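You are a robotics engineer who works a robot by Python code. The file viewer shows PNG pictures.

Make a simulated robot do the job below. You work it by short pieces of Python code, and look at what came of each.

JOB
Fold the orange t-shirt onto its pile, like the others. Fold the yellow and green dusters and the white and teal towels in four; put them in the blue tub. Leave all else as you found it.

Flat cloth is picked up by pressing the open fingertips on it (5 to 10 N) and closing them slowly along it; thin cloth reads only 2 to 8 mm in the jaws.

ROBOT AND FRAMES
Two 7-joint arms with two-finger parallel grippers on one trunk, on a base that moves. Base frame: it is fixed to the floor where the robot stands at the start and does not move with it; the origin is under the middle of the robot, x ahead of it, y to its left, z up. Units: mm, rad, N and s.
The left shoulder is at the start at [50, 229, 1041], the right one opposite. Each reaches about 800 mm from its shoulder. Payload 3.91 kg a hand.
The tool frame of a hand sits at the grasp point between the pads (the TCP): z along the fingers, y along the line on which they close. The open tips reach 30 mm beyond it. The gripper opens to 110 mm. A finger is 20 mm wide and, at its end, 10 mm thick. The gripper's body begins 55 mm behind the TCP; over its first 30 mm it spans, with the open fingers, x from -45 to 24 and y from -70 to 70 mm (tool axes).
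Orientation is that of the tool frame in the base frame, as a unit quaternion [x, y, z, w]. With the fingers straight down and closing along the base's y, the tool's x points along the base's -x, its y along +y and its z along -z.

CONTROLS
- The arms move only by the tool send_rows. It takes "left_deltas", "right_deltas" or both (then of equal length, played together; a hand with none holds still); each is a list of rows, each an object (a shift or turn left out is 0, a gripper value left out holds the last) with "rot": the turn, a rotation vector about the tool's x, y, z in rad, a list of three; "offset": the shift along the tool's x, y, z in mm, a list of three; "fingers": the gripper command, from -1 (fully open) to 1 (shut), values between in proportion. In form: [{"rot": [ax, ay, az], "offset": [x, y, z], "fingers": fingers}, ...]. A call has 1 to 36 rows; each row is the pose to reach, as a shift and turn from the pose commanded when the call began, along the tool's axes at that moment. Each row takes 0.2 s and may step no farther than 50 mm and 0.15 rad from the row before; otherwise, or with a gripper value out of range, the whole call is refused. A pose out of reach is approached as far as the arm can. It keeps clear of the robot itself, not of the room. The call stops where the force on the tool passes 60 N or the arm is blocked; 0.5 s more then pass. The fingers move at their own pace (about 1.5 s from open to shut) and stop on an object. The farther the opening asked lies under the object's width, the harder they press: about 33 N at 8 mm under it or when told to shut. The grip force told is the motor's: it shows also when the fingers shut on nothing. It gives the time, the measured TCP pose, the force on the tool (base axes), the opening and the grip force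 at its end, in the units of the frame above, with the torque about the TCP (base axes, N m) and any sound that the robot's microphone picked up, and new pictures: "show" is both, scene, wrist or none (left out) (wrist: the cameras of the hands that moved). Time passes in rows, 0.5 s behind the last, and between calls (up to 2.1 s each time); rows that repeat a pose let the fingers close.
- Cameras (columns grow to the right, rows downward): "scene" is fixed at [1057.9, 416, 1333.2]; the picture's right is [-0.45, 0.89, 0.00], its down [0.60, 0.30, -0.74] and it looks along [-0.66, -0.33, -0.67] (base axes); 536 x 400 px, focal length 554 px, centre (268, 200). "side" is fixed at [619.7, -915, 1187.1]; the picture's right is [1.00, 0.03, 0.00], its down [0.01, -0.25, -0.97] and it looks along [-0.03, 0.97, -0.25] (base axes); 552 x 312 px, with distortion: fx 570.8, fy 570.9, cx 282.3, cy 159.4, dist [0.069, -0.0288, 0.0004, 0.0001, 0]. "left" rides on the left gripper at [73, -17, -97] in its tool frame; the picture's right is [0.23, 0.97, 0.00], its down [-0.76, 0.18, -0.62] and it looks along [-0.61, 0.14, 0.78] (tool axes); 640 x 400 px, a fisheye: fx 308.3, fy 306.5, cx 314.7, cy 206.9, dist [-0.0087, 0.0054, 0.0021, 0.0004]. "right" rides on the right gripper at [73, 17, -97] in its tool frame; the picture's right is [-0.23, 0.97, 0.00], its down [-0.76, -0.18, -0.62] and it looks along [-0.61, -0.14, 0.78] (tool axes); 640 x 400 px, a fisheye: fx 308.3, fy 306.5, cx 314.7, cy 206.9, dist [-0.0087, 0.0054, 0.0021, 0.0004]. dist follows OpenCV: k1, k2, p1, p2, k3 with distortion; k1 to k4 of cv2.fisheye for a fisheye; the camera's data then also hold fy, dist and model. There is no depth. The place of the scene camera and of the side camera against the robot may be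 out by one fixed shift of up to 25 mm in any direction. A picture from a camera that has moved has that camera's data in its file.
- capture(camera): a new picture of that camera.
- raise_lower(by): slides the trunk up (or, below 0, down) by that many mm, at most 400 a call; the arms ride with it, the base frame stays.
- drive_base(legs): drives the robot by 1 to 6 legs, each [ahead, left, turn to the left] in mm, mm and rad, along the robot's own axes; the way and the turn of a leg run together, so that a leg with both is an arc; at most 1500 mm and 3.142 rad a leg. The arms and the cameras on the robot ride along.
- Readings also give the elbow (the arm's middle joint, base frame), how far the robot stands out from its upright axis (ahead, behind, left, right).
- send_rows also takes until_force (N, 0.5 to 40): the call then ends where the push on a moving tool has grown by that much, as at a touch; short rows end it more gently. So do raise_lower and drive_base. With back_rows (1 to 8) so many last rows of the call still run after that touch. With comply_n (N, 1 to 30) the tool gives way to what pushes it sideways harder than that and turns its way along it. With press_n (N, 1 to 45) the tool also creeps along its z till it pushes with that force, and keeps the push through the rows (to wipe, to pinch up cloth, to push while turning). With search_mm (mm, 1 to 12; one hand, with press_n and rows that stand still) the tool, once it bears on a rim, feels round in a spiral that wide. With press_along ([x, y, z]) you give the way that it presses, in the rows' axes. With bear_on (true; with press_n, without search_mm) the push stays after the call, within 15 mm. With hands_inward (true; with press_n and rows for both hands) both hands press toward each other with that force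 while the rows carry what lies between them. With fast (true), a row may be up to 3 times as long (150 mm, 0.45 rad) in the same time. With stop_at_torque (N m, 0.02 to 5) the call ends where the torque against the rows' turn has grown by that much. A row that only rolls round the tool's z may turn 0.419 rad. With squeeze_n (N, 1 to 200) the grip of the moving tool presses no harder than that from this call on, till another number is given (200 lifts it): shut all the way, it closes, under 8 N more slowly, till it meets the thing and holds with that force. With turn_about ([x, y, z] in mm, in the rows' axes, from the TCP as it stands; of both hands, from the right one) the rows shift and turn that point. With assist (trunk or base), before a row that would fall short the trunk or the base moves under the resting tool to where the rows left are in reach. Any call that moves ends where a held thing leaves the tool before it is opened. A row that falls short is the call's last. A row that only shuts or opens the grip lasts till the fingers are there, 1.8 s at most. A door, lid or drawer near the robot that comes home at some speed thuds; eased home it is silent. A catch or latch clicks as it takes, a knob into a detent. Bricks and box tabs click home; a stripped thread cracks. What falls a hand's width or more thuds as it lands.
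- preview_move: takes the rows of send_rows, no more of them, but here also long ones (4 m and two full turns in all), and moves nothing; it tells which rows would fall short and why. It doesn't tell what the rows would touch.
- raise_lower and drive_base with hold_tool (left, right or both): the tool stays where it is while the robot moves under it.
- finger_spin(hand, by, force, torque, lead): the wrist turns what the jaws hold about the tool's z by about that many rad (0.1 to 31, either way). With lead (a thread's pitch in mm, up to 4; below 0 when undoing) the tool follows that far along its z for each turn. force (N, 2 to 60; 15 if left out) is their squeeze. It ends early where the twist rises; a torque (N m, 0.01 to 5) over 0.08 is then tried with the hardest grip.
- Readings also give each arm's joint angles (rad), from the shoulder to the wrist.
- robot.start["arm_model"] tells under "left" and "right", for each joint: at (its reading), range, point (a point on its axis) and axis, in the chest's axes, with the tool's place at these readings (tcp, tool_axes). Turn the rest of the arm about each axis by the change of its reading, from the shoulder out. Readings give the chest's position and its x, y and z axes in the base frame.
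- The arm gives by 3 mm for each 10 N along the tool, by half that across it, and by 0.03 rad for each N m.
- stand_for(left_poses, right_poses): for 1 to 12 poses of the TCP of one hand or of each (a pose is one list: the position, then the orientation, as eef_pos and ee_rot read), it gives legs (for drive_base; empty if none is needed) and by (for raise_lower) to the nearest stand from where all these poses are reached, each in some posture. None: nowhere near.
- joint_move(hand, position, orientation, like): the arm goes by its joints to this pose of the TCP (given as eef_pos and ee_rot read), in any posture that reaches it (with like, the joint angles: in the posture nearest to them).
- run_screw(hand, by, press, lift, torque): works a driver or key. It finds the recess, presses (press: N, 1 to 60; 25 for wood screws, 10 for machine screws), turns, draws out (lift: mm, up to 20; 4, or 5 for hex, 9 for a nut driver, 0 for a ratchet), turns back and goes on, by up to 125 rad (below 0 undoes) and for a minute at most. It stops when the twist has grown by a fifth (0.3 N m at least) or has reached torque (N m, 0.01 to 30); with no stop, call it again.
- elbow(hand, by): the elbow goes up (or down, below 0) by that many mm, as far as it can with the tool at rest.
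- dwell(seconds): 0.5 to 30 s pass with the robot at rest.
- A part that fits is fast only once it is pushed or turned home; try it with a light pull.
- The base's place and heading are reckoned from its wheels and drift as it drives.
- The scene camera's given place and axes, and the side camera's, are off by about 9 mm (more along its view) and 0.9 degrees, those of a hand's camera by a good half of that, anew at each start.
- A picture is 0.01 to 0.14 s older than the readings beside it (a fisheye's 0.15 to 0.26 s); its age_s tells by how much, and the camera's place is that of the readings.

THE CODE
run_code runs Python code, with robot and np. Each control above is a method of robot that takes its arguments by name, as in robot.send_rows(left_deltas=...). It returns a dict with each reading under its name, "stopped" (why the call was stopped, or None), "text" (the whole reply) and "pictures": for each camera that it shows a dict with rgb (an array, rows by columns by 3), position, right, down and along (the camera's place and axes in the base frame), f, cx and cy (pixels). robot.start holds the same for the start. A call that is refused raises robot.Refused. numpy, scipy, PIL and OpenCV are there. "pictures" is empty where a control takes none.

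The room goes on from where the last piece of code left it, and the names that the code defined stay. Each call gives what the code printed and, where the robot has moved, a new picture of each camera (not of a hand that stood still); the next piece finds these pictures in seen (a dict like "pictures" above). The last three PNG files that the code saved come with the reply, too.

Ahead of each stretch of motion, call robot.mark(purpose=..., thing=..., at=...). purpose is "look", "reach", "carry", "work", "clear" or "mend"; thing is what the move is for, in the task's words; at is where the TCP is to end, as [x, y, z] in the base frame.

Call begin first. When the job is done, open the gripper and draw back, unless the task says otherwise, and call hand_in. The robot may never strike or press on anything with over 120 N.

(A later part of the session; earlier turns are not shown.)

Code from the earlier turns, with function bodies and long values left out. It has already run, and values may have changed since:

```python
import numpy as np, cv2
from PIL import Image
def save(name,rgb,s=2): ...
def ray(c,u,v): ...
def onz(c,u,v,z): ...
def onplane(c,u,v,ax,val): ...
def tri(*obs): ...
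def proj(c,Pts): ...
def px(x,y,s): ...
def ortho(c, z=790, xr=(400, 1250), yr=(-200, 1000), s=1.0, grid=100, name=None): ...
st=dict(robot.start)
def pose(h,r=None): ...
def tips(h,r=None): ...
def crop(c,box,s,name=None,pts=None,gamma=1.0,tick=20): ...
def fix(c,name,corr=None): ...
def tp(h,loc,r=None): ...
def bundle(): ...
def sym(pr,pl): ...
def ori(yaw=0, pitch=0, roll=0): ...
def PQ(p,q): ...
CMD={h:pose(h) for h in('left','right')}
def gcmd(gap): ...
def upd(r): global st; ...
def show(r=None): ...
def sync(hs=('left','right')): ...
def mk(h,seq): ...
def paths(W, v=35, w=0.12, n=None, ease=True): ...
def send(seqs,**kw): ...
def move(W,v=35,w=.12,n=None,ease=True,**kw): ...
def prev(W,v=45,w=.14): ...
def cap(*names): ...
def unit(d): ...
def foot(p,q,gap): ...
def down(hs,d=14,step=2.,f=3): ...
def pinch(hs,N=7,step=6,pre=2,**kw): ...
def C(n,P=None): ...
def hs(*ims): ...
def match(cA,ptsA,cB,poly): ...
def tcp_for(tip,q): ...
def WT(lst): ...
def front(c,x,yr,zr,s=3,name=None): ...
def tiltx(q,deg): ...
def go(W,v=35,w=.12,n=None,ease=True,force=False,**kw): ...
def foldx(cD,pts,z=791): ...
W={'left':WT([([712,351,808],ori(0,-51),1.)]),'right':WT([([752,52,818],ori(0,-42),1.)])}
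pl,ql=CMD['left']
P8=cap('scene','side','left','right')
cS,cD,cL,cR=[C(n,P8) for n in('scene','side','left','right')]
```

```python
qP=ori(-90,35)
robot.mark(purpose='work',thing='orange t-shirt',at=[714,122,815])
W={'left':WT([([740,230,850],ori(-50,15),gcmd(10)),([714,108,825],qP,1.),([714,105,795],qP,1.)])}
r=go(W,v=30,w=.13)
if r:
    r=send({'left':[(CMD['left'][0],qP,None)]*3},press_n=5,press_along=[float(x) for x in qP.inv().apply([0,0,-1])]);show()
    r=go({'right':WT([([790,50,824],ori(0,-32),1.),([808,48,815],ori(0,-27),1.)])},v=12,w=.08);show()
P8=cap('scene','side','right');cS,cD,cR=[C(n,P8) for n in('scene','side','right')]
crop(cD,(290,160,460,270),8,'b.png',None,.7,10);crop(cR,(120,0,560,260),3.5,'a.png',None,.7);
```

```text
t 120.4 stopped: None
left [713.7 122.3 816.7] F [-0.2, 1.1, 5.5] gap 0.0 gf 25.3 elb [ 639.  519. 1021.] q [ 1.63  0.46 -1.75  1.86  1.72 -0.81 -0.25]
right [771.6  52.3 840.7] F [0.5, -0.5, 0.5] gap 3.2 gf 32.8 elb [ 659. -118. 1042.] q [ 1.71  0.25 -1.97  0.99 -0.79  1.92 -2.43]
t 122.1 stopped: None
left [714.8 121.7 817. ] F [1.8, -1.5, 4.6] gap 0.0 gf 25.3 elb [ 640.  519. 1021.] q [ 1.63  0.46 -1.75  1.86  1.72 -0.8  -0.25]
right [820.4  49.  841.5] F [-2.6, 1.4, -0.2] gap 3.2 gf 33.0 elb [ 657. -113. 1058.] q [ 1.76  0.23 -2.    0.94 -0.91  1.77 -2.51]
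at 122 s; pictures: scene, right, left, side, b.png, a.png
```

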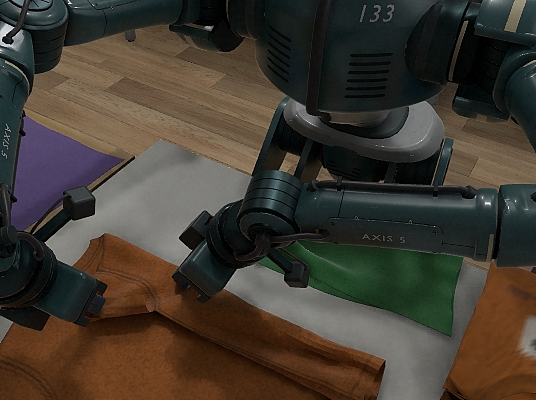

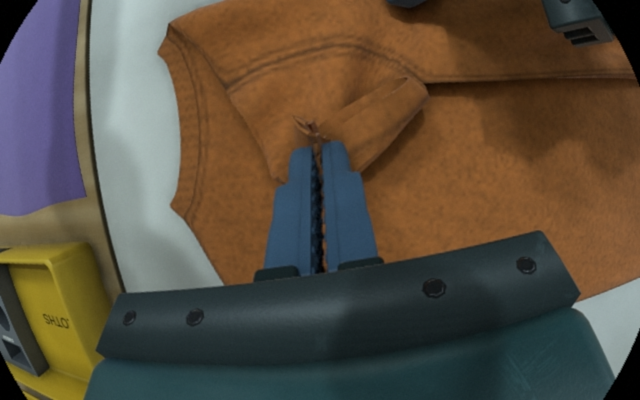

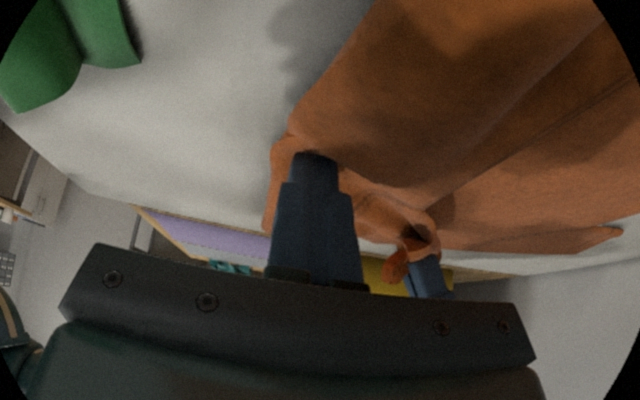

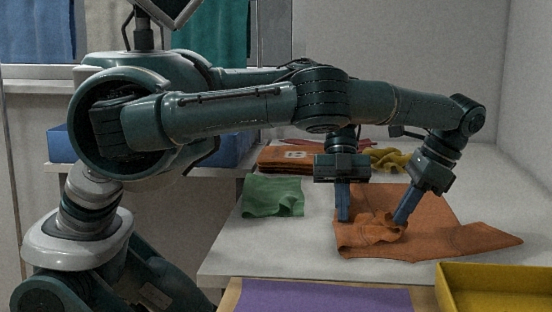

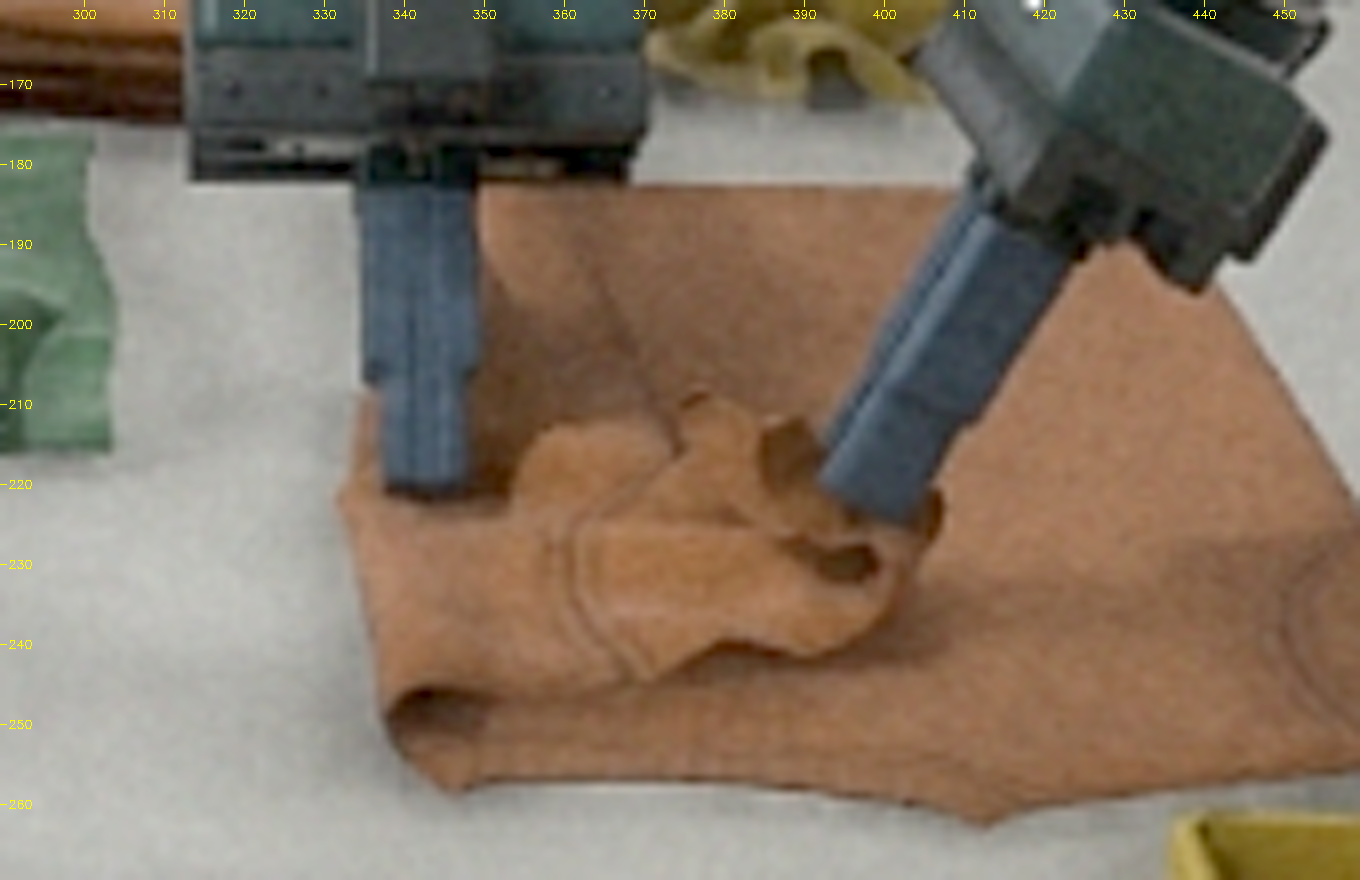

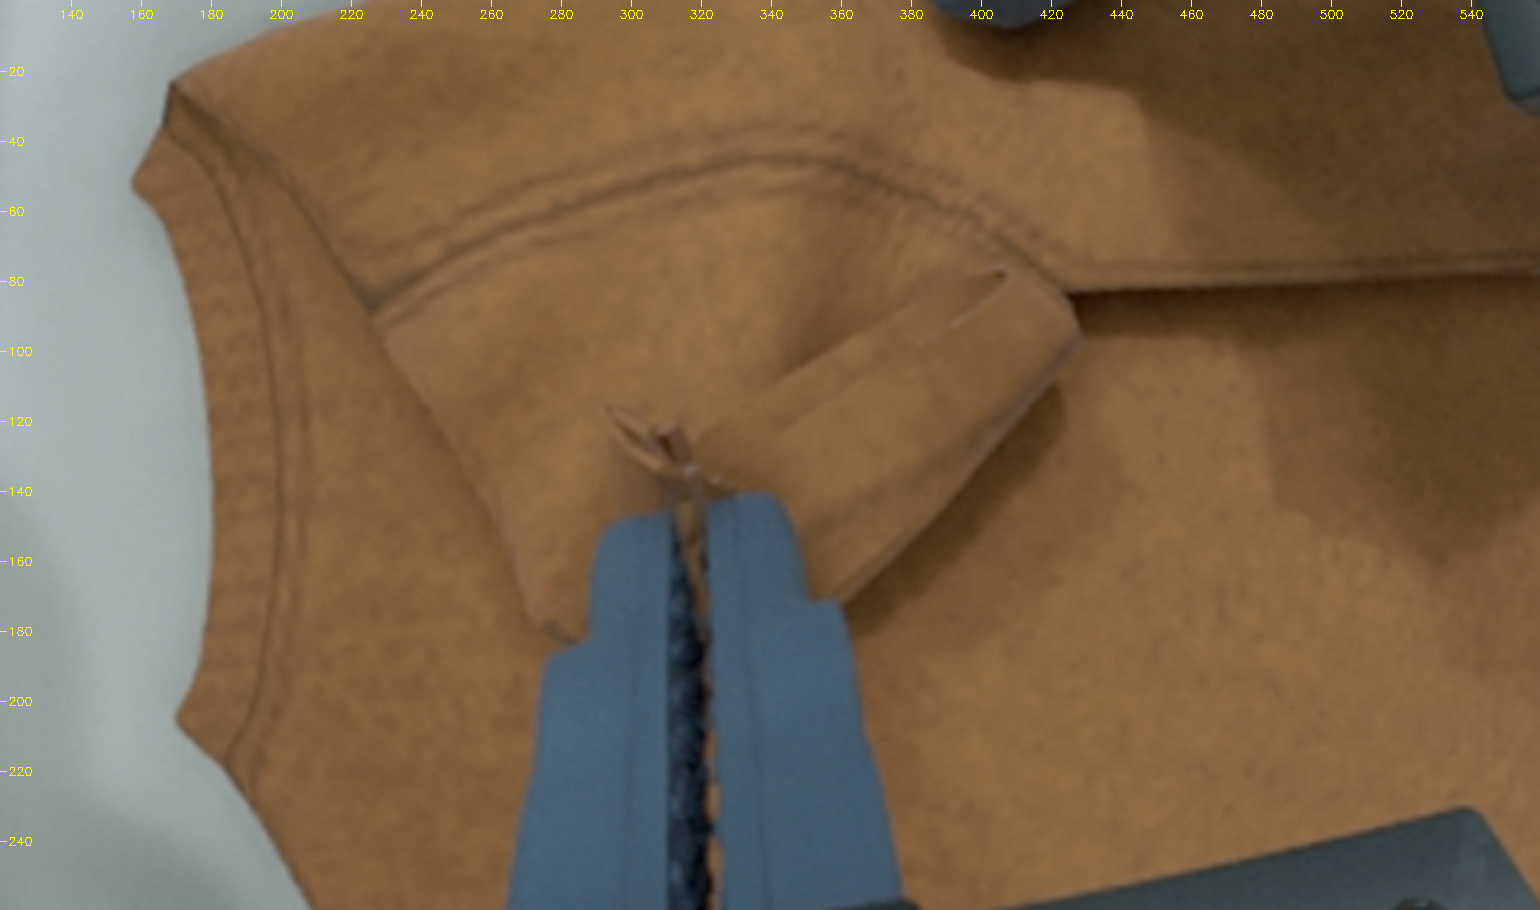

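```python
robot.mark(purpose='clear',thing='orange t-shirt',at=[850,48,850])
pl,ql=CMD['left']
r=go({'right':WT([([806,48,812],ori(0,-27),gcmd(24)),([830,48,810],ori(0,-17),gcmd(30)),([858,48,822],ori(0,-5),gcmd(33))])},v=10,w=.1)
robot.mark(purpose='reach',thing='orange t-shirt',at=[975,42,860])
W={'left':WT([([716,112,835],qP,1.),([800,260,865],ori(-45,20),gcmd(20)),([941,350,830],ori(0,10),gcmd(34))]),
   'right':WT([([875,47,845],ori(0,2),gcmd(34)),([940,44,850],ori(0,14),gcmd(34)),([990,42,832],ori(0,22),gcmd(34))])}
r=go(W,v=30,w=.13);show()
P9=cap('scene','side','left','right');cS,cD,cL,cR=[C(n,P9) for n in('scene','side','left','right')]
ortho(cD,z=787,name='a.png',yr=(-120,480),xr=(600,1100),s=2,grid=50);ortho(cS,z=791,name='b.png',yr=(-100,480),xr=(600,940),s=2.5,grid=20);
a=ortho(cL,z=786,yr=(200,450),xr=(820,1080),s=3,grid=20);b=ortho(cR,z=786,yr=(-80,200),xr=(820,1080),s=3,grid=20);Image.fromarray(hs(a,b)).save('c.png')
```

```text
t 127.3 stopped: None
left [936.5 351.2 858.2] F [0.2, -0.2, -0.1] gap 32.6 gf 0.2 elb [ 642.  496. 1070.] q [ 1.81  0.38 -1.93  1.01  1.8  -1.32  0.59]
right [978.5  42.5 860.2] F [0.0, -0.6, 0.5] gap 32.6 gf 0.1 elb [ 654. -112. 1078.] q [ 1.83  0.22 -2.05  0.93 -1.36  1.1  -2.45]
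at 127 s; pictures: scene, right, left, side, a.png, b.png, c.png
```

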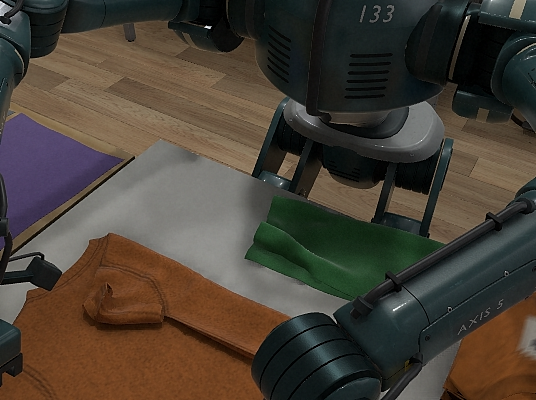

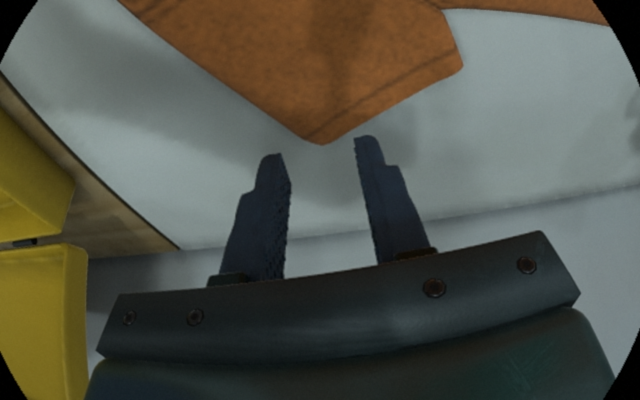

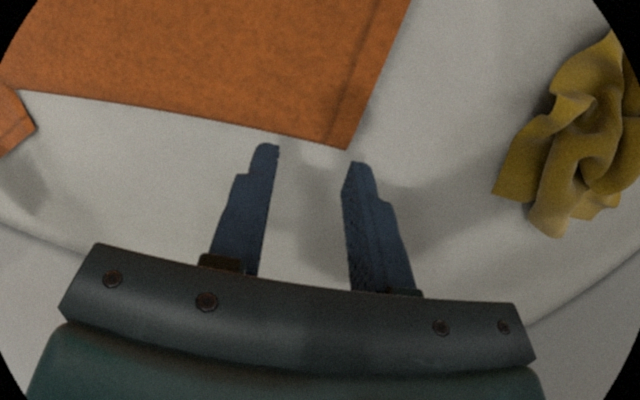

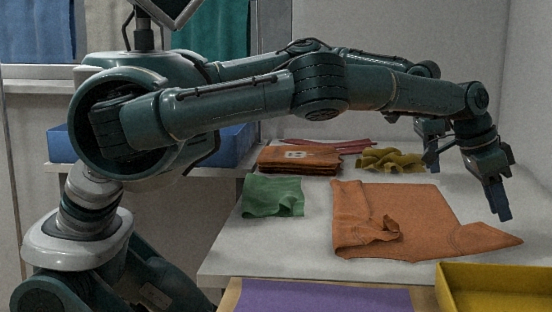

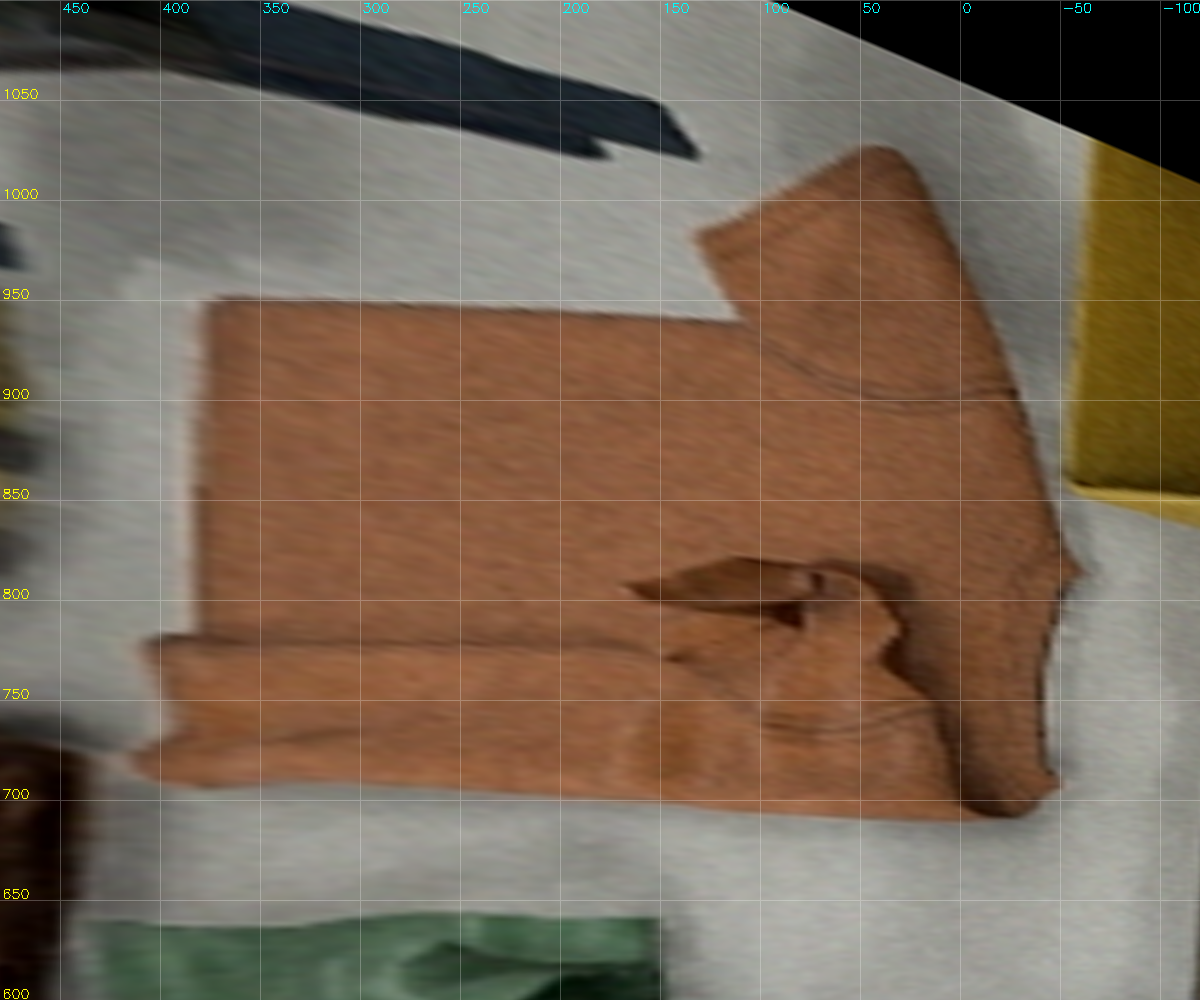

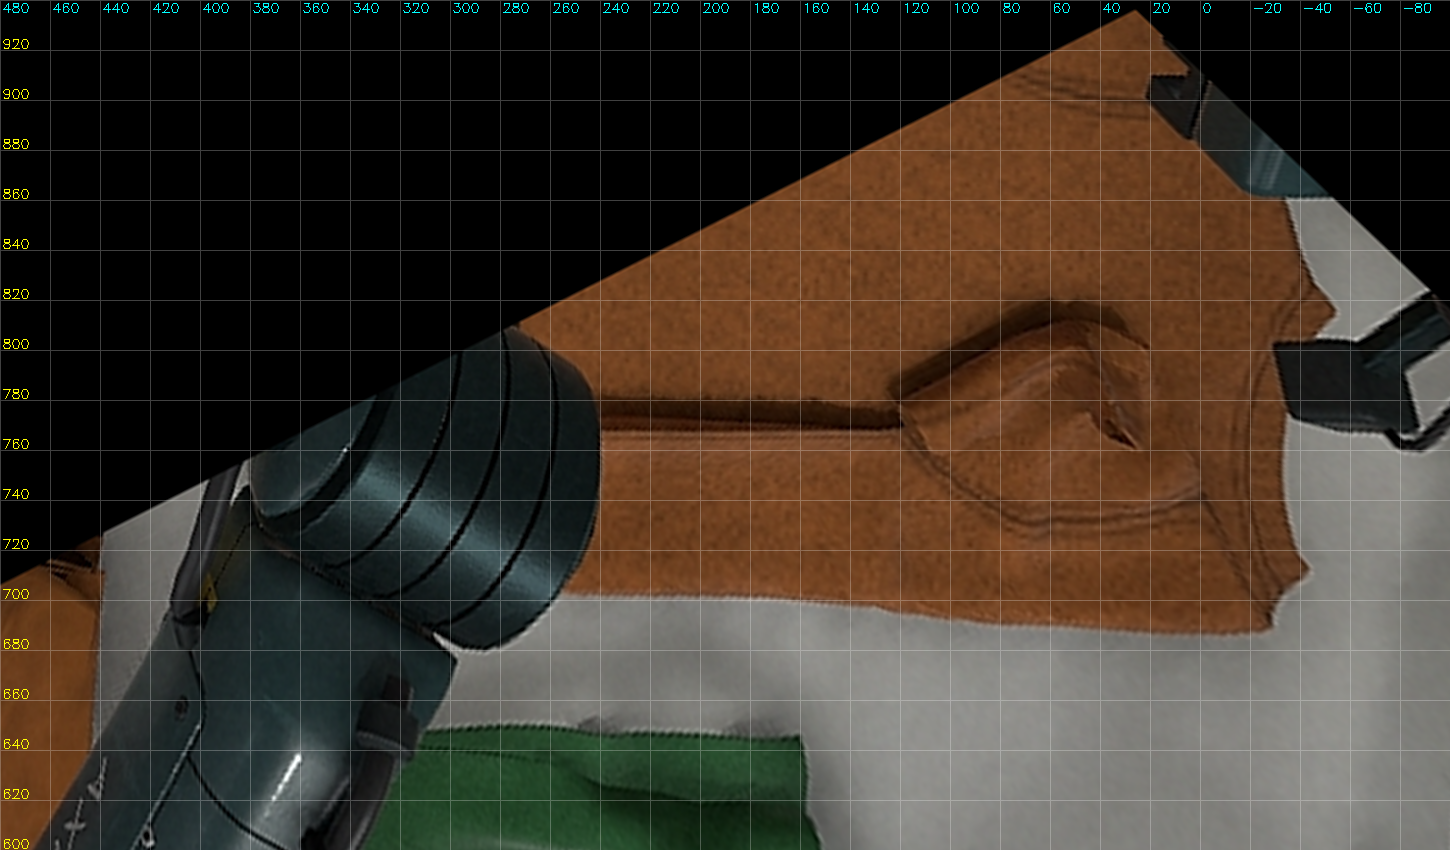

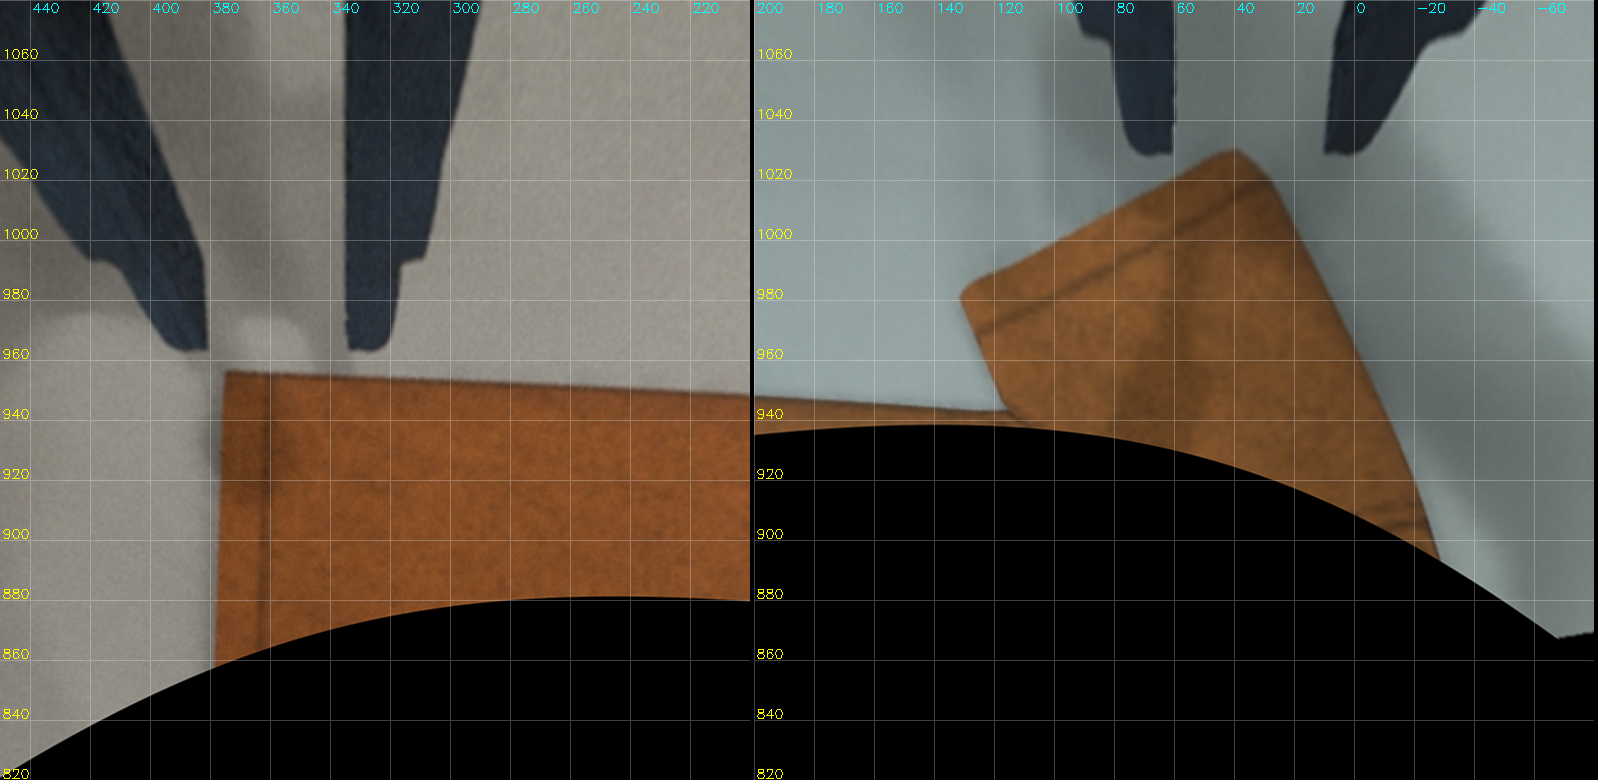

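```python
P9=cap('scene','side');cS,cD=C('scene',P9),C('side',P9)
a=crop(cD,(320,170,430,270),8,None,None,.7,10);b=crop(cS,(60,225,190,340),7,None,None,.6,10);Image.fromarray(hs(a,b)).save('a.png')
```

```text
at 127 s; pictures: a.png
```

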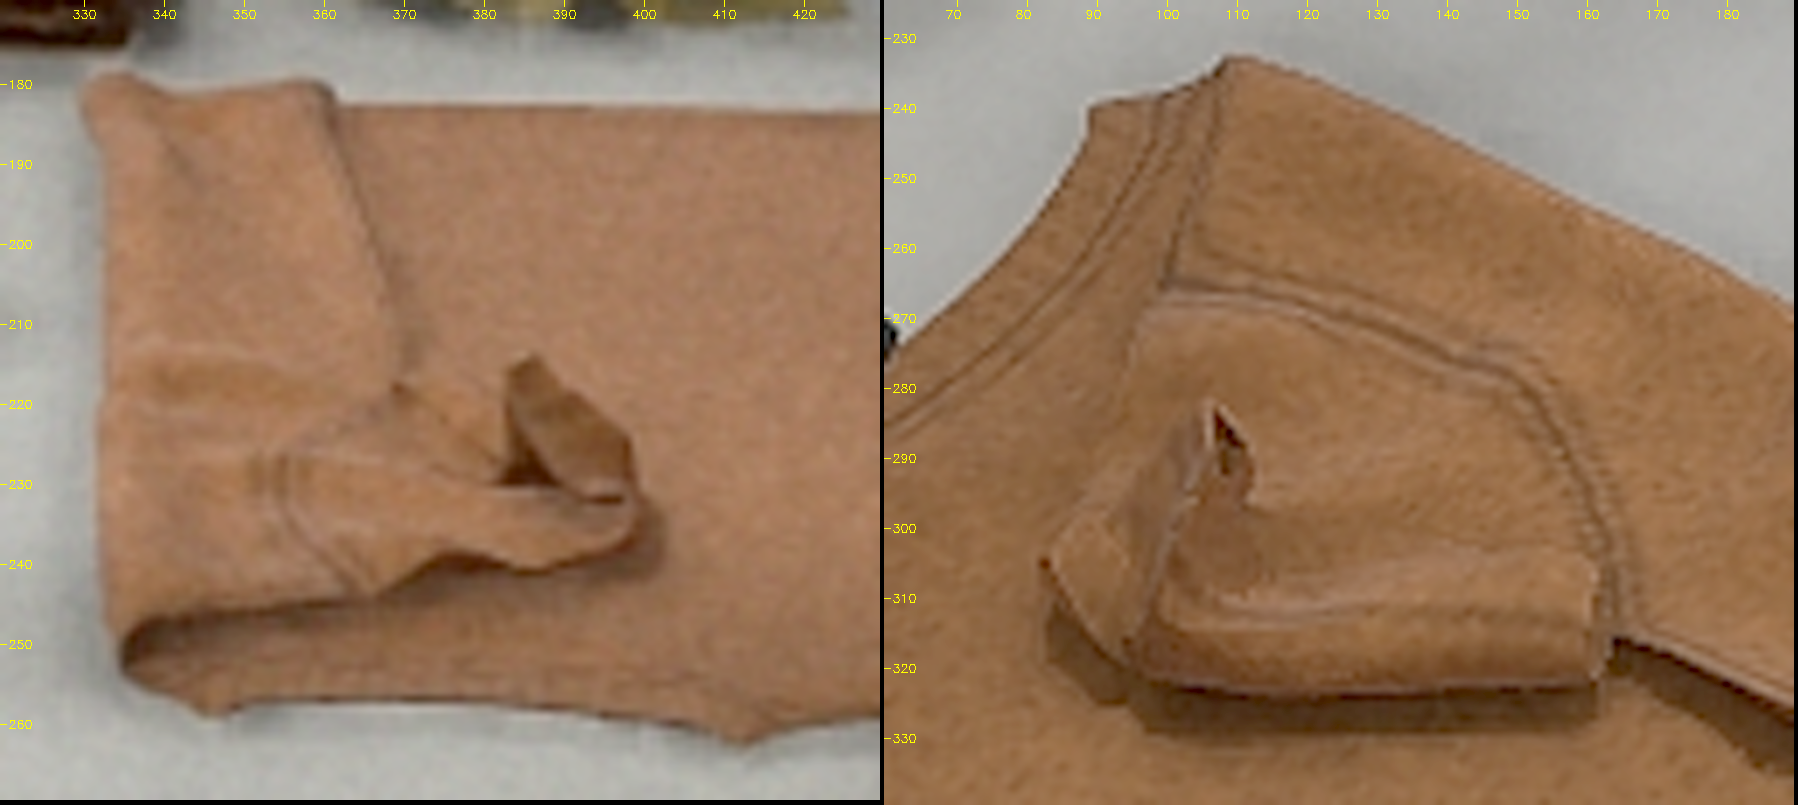

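```python
robot.mark(purpose='mend',thing='orange t-shirt',at=[858,58,823])
W={'right':WT([([850,55,870],ori(0,5),gcmd(10)),([765,60,850],ori(0,-10),1.),([755,60,804],ori(0,-12),1.)])}
r=go(W,v=35,w=.13)
r=go({'right':WT([([790,60,797],ori(0,-12),1.),([855,58,793],ori(0,-8),1.)])},v=14)
robot.mark(purpose='reach',thing='orange t-shirt',at=[980,47,850])
r=go({'right':WT([([875,56,825],ori(0,0),gcmd(8)),([940,50,835],ori(0,13),gcmd(30)),([992,47,822],ori(0,21),gcmd(35))])},v=30);show()
P9=cap('scene','side','left','right');cS,cD,cL,cR=[C(n,P9) for n in('scene','side','left','right')]
a=crop(cD,(320,170,430,270),8,None,None,.7,10);b=crop(cS,(40,225,190,360),6,None,None,.6,10);Image.fromarray(hs(a,b)).save('a.png')
a=ortho(cL,z=786,yr=(200,450),xr=(820,1080),s=3,grid=20);b=ortho(cR,z=786,yr=(-80,200),xr=(820,1080),s=3,grid=20);Image.fromarray(hs(a,b)).save('c.png')
```

```text
t 133.7 stopped: None
left [936.4 350.9 858.3] F [0.2, 0.1, 0.3] gap 32.6 gf 0.0 elb [ 642.  496. 1070.] q [ 1.81  0.38 -1.93  1.01  1.8  -1.32  0.59]
right [981.2  47.5 850.1] F [0.0, -0.2, 0.3] gap 33.3 gf 0.0 elb [ 657. -104. 1069.] q [ 1.8   0.2  -2.04  0.88 -1.35  1.11 -2.48]
at 134 s; pictures: scene, right, side, a.png, c.png
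```

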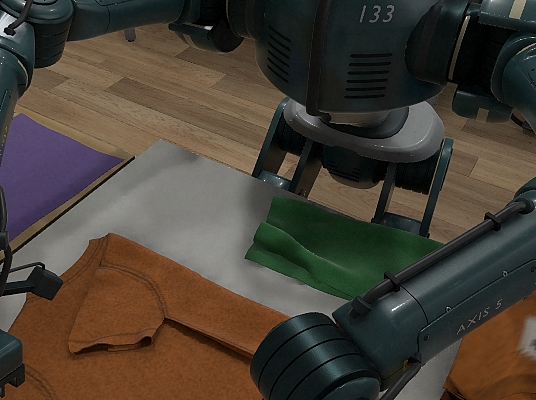

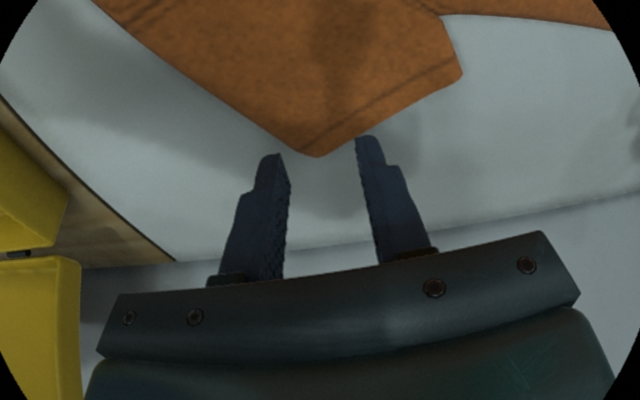

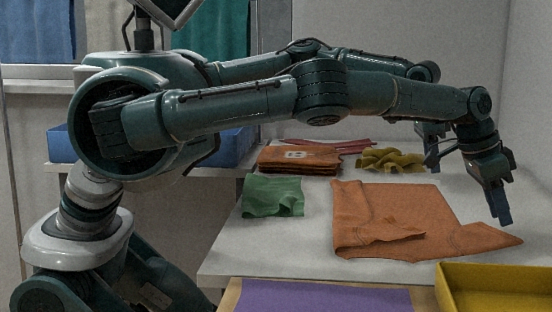

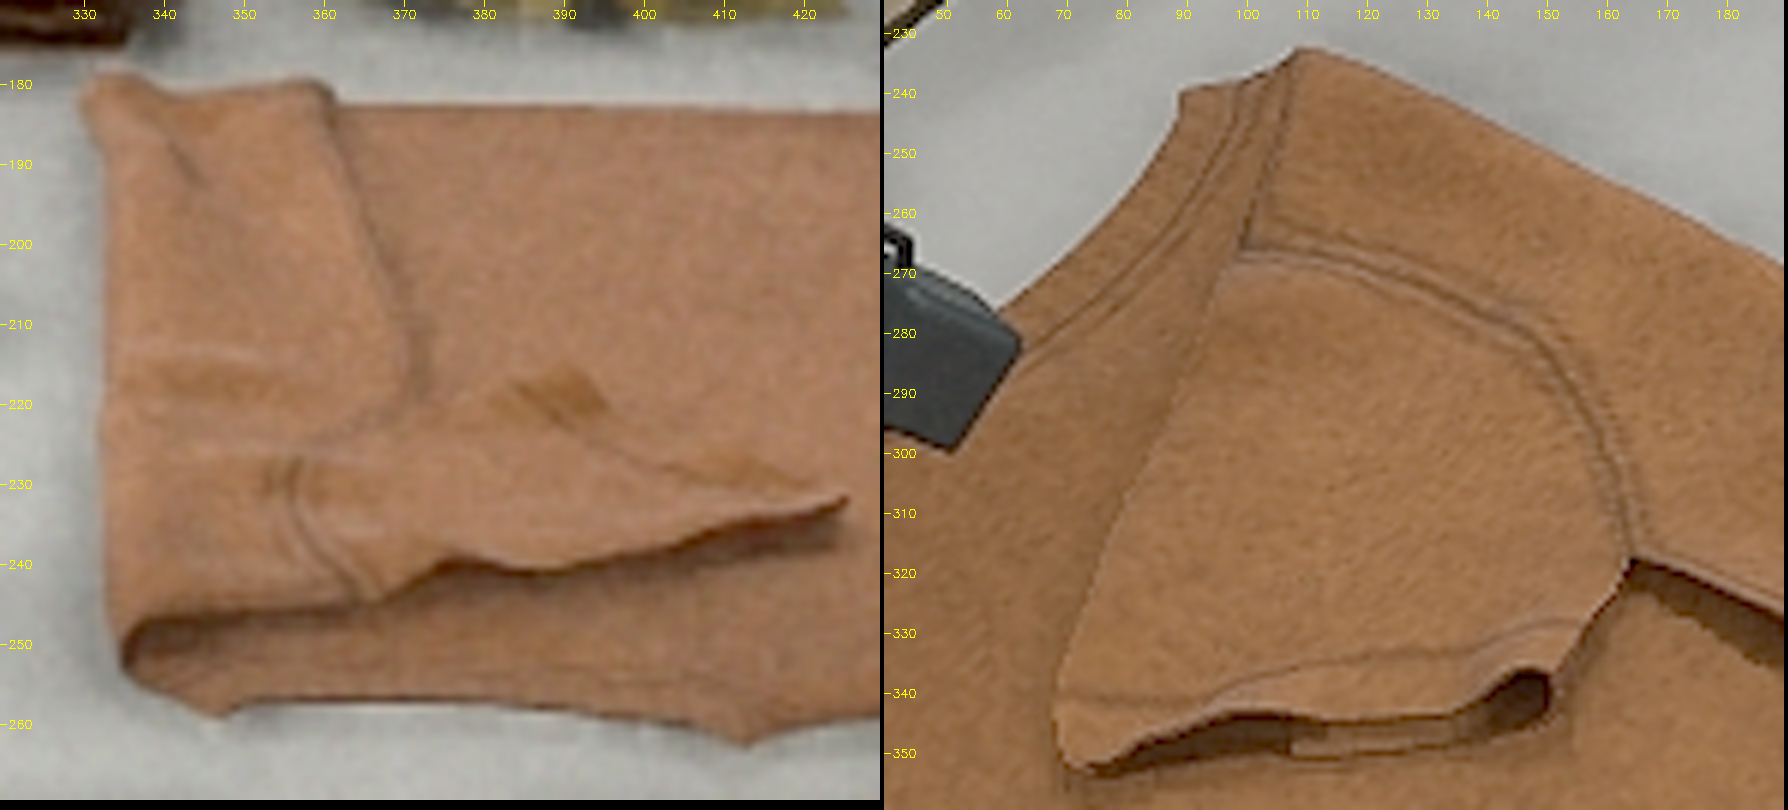

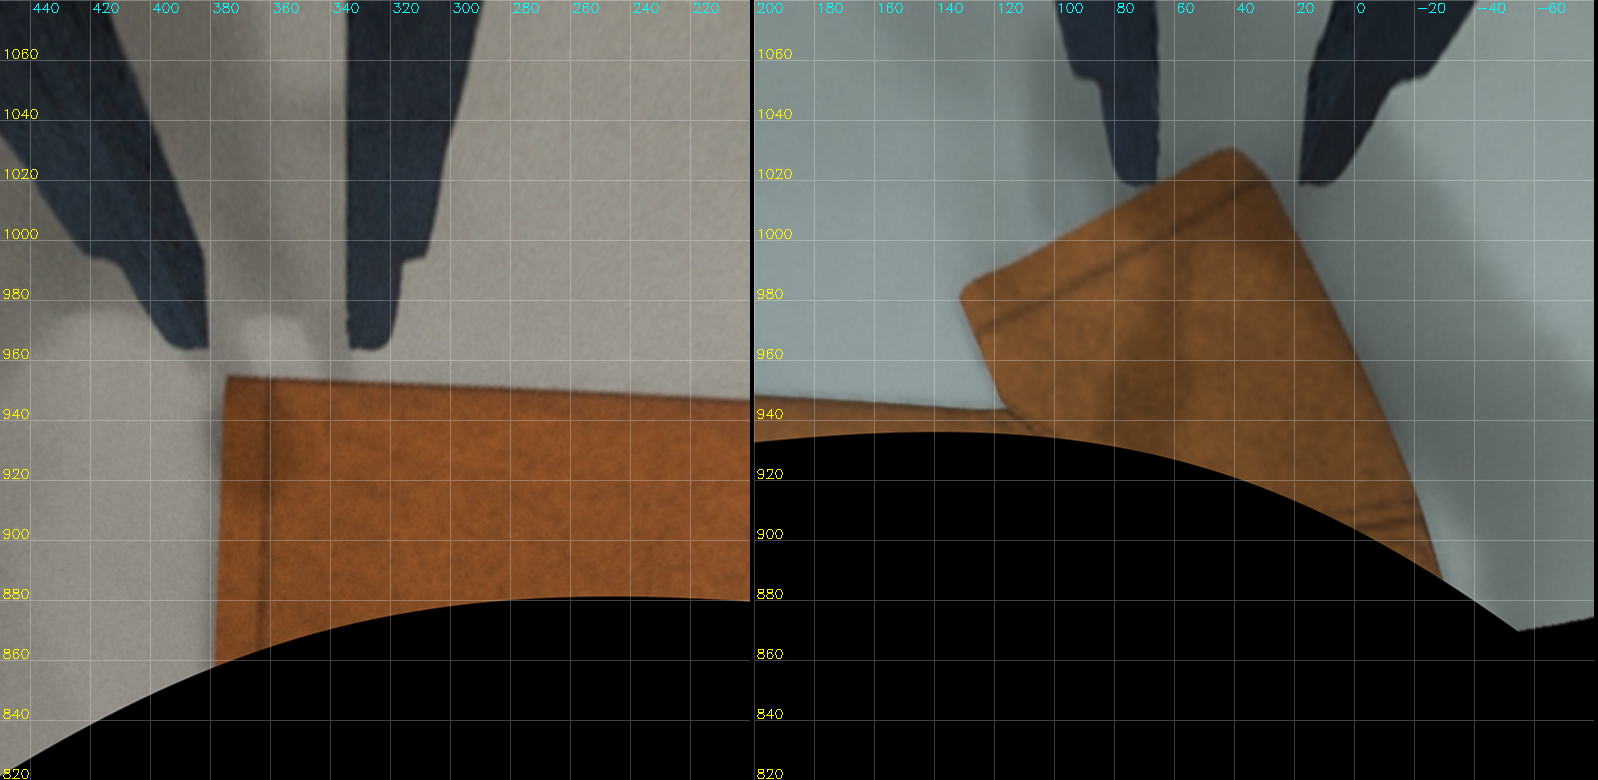

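```python
def pinch(hs_,N=8,step=6,pre=3,**kw):
    g0=max(st[h+'_finger_gap'] for h in hs_);n=int(np.ceil(g0/step));seqs={}
    for h in hs_:
        gs=[None]*pre+[gcmd(st[h+'_finger_gap']*(1-(i+1)/n)) for i in range(n)]+[1.]
        seqs[h]=[(CMD[h][0],CMD[h][1],g) for g in gs]
    return send(seqs,press_n=N,**kw)
robot.mark(purpose='reach',thing='orange t-shirt',at=[987,48,817])
r=go({'left':WT([([946,347,788],ori(0,14),None)]),'right':WT([([997,48,790],ori(0,21),None)])},v=14)
r=pinch(['left','right']);show()
P9=cap('scene','side','left','right');cS,cD,cL,cR=[C(n,P9) for n in('scene','side','left','right')]
a=crop(P9['left'],(220,80,420,240),4,None,None,.6);b=crop(P9['right'],(220,80,420,240),4,None,None,.6)
Image.fromarray(hs(a,b)).save('a.png');ortho(cD,z=787,name='b.png',yr=(-120,480),xr=(600,1100),s=2,grid=50);
```

```text
t 138.5 stopped: None
left [939.8 348.2 816.8] F [0.2, 0.5, 9.0] gap 3.2 gf 33.2 elb [ 642.  503. 1055.] q [ 1.76  0.4  -1.98  1.09  1.73 -1.16  0.66]
right [989.2  48.8 816.6] F [-0.6, -0.2, 7.8] gap 2.9 gf 33.2 elb [ 662.  -93. 1046.] q [ 1.72  0.16 -2.04  0.81 -1.37  1.06 -2.5 ]
at 139 s; pictures: scene, right, left, side, a.png, b.png
```

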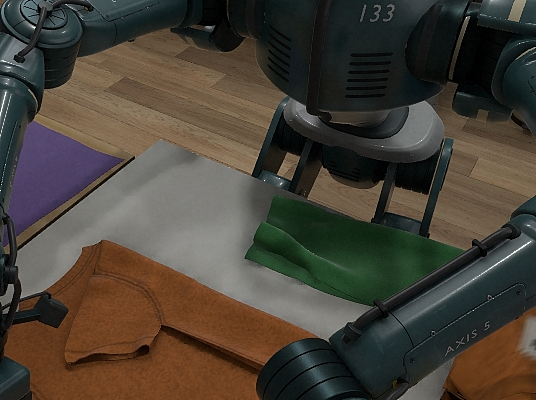

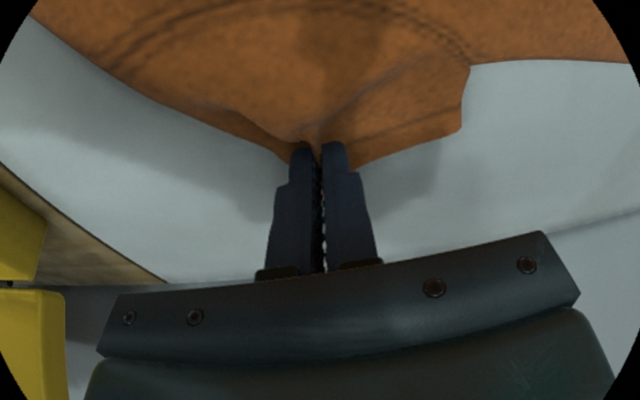

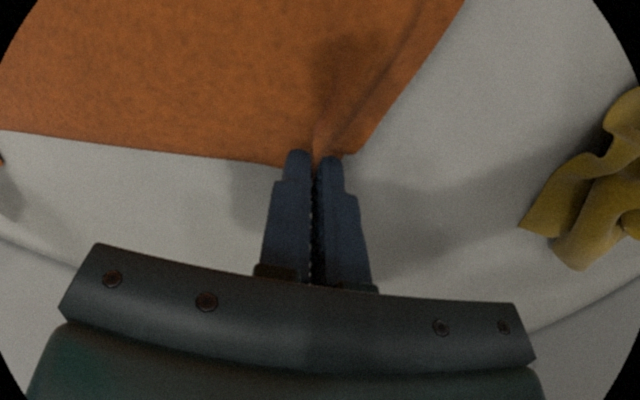

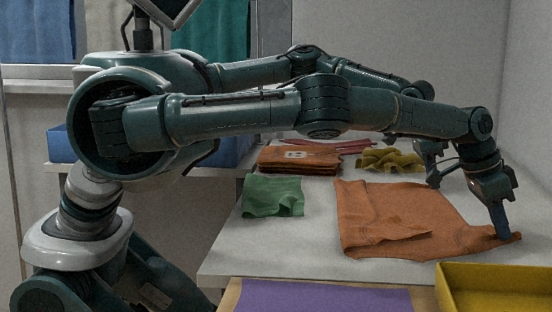

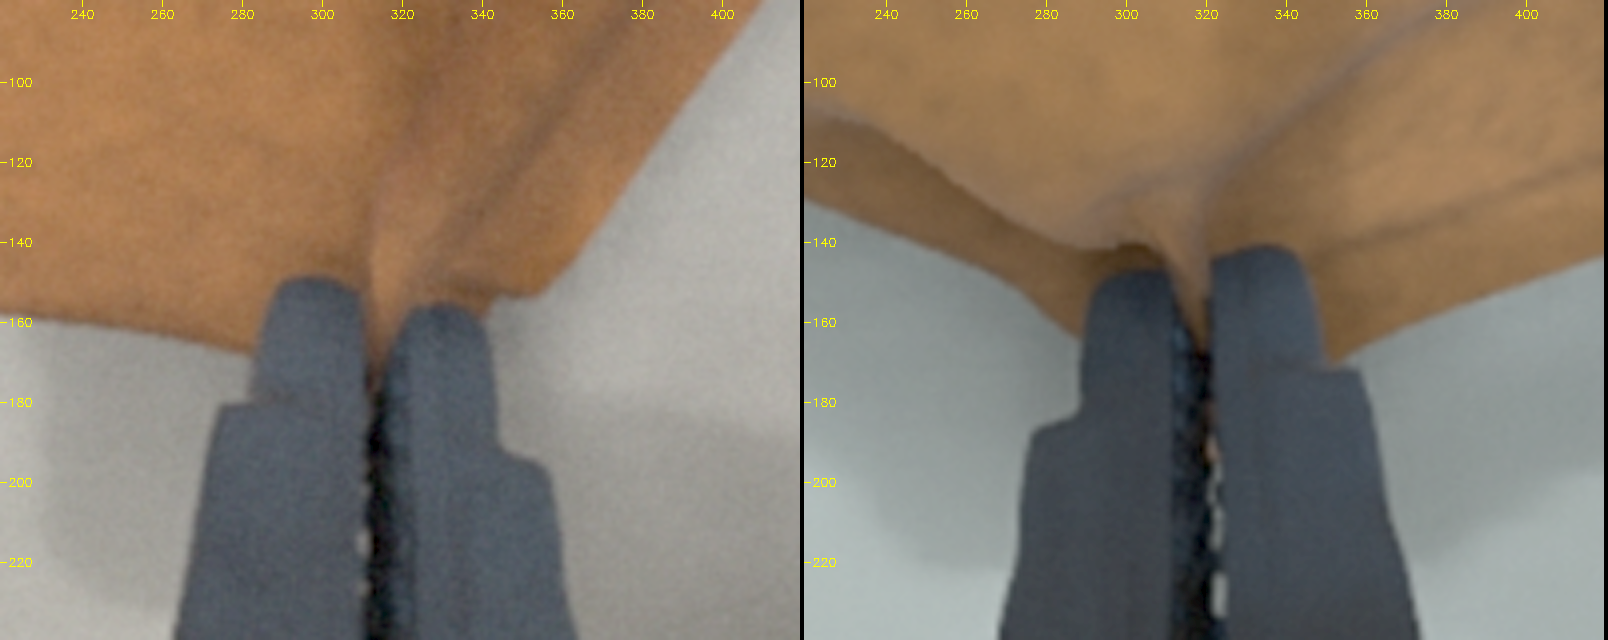

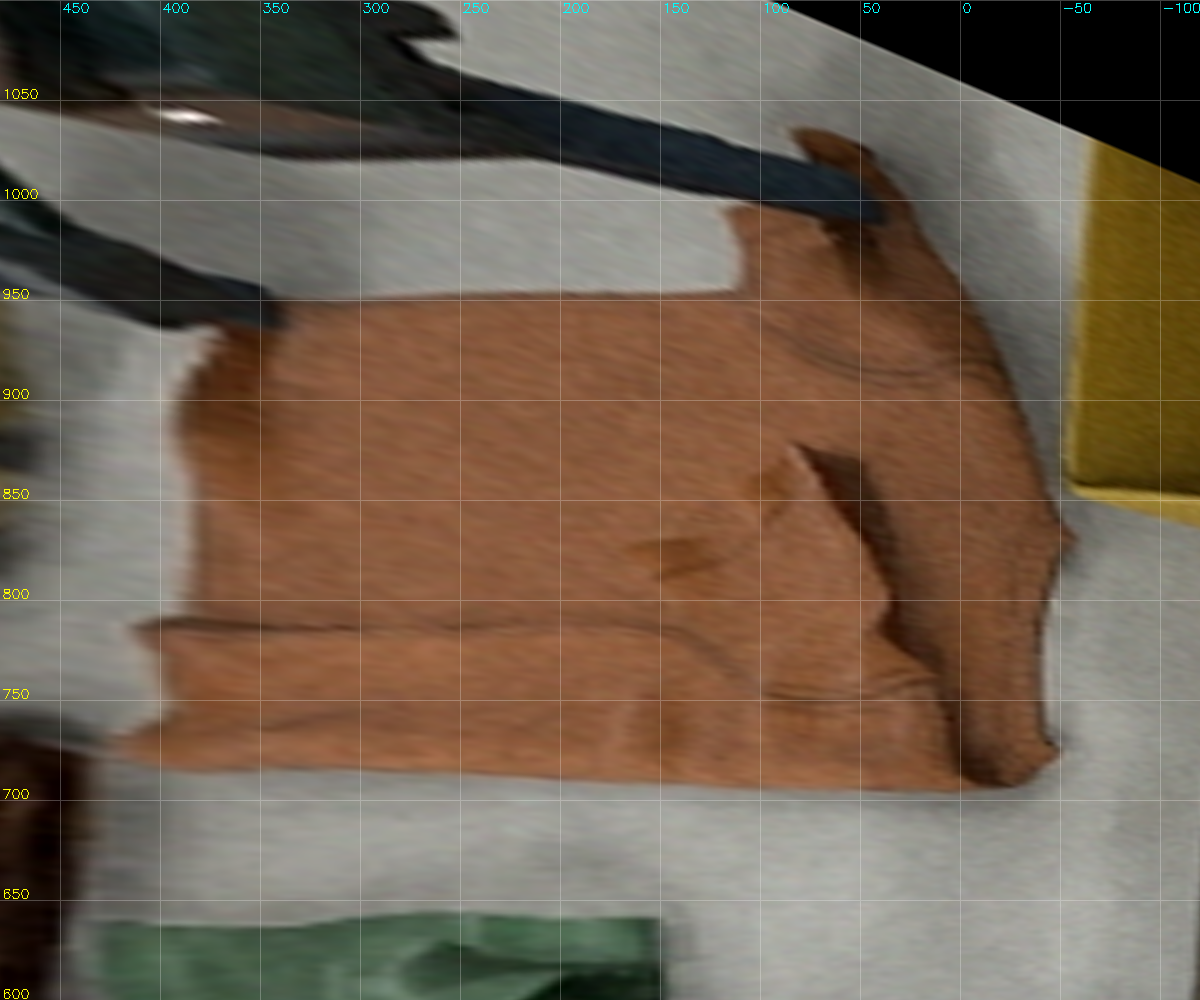

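```python
robot.mark(purpose='work',thing='orange t-shirt',at=[815,52,840])
W={'left':WT([([946,348,806],ori(0,32),1.),([936,349,821],ori(0,50),1.),([912,350,820],ori(0,52),1.),([900,351,812],ori(0,51),1.)]),
   'right':WT([([1000,48,818],ori(0,40),1.),([990,49,844],ori(0,60),1.),([900,51,843],ori(0,61),1.),([842,53,824],ori(0,55),1.)])}
r=go(W,v=16,w=.08);show()
P9=cap('scene','side','left','right');cS,cD,cL,cR=[C(n,P9) for n in('scene','side','left','right')]
crop(cD,(310,150,480,270),8,'a.png',None,.7,10);ortho(cD,z=790,name='b.png',yr=(-120,480),xr=(600,1000),s=2,grid=50);
```

```text
t 142.8 stopped: None
left [875.9 351.  827.6] F [0.4, -1.1, -0.5] gap 2.9 gf 33.1 elb [ 590.  591. 1064.] q [ 1.85  0.73 -2.12  1.92  0.64 -0.97  1.64]
right [815.7  52.8 838.2] F [0.8, 0.3, 0.5] gap 2.9 gf 32.9 elb [ 616. -212. 1084.] q [ 1.9   0.56 -2.14  2.13 -2.57  1.23 -1.22]
at 143 s; pictures: scene, right, left, side, a.png, b.png
```

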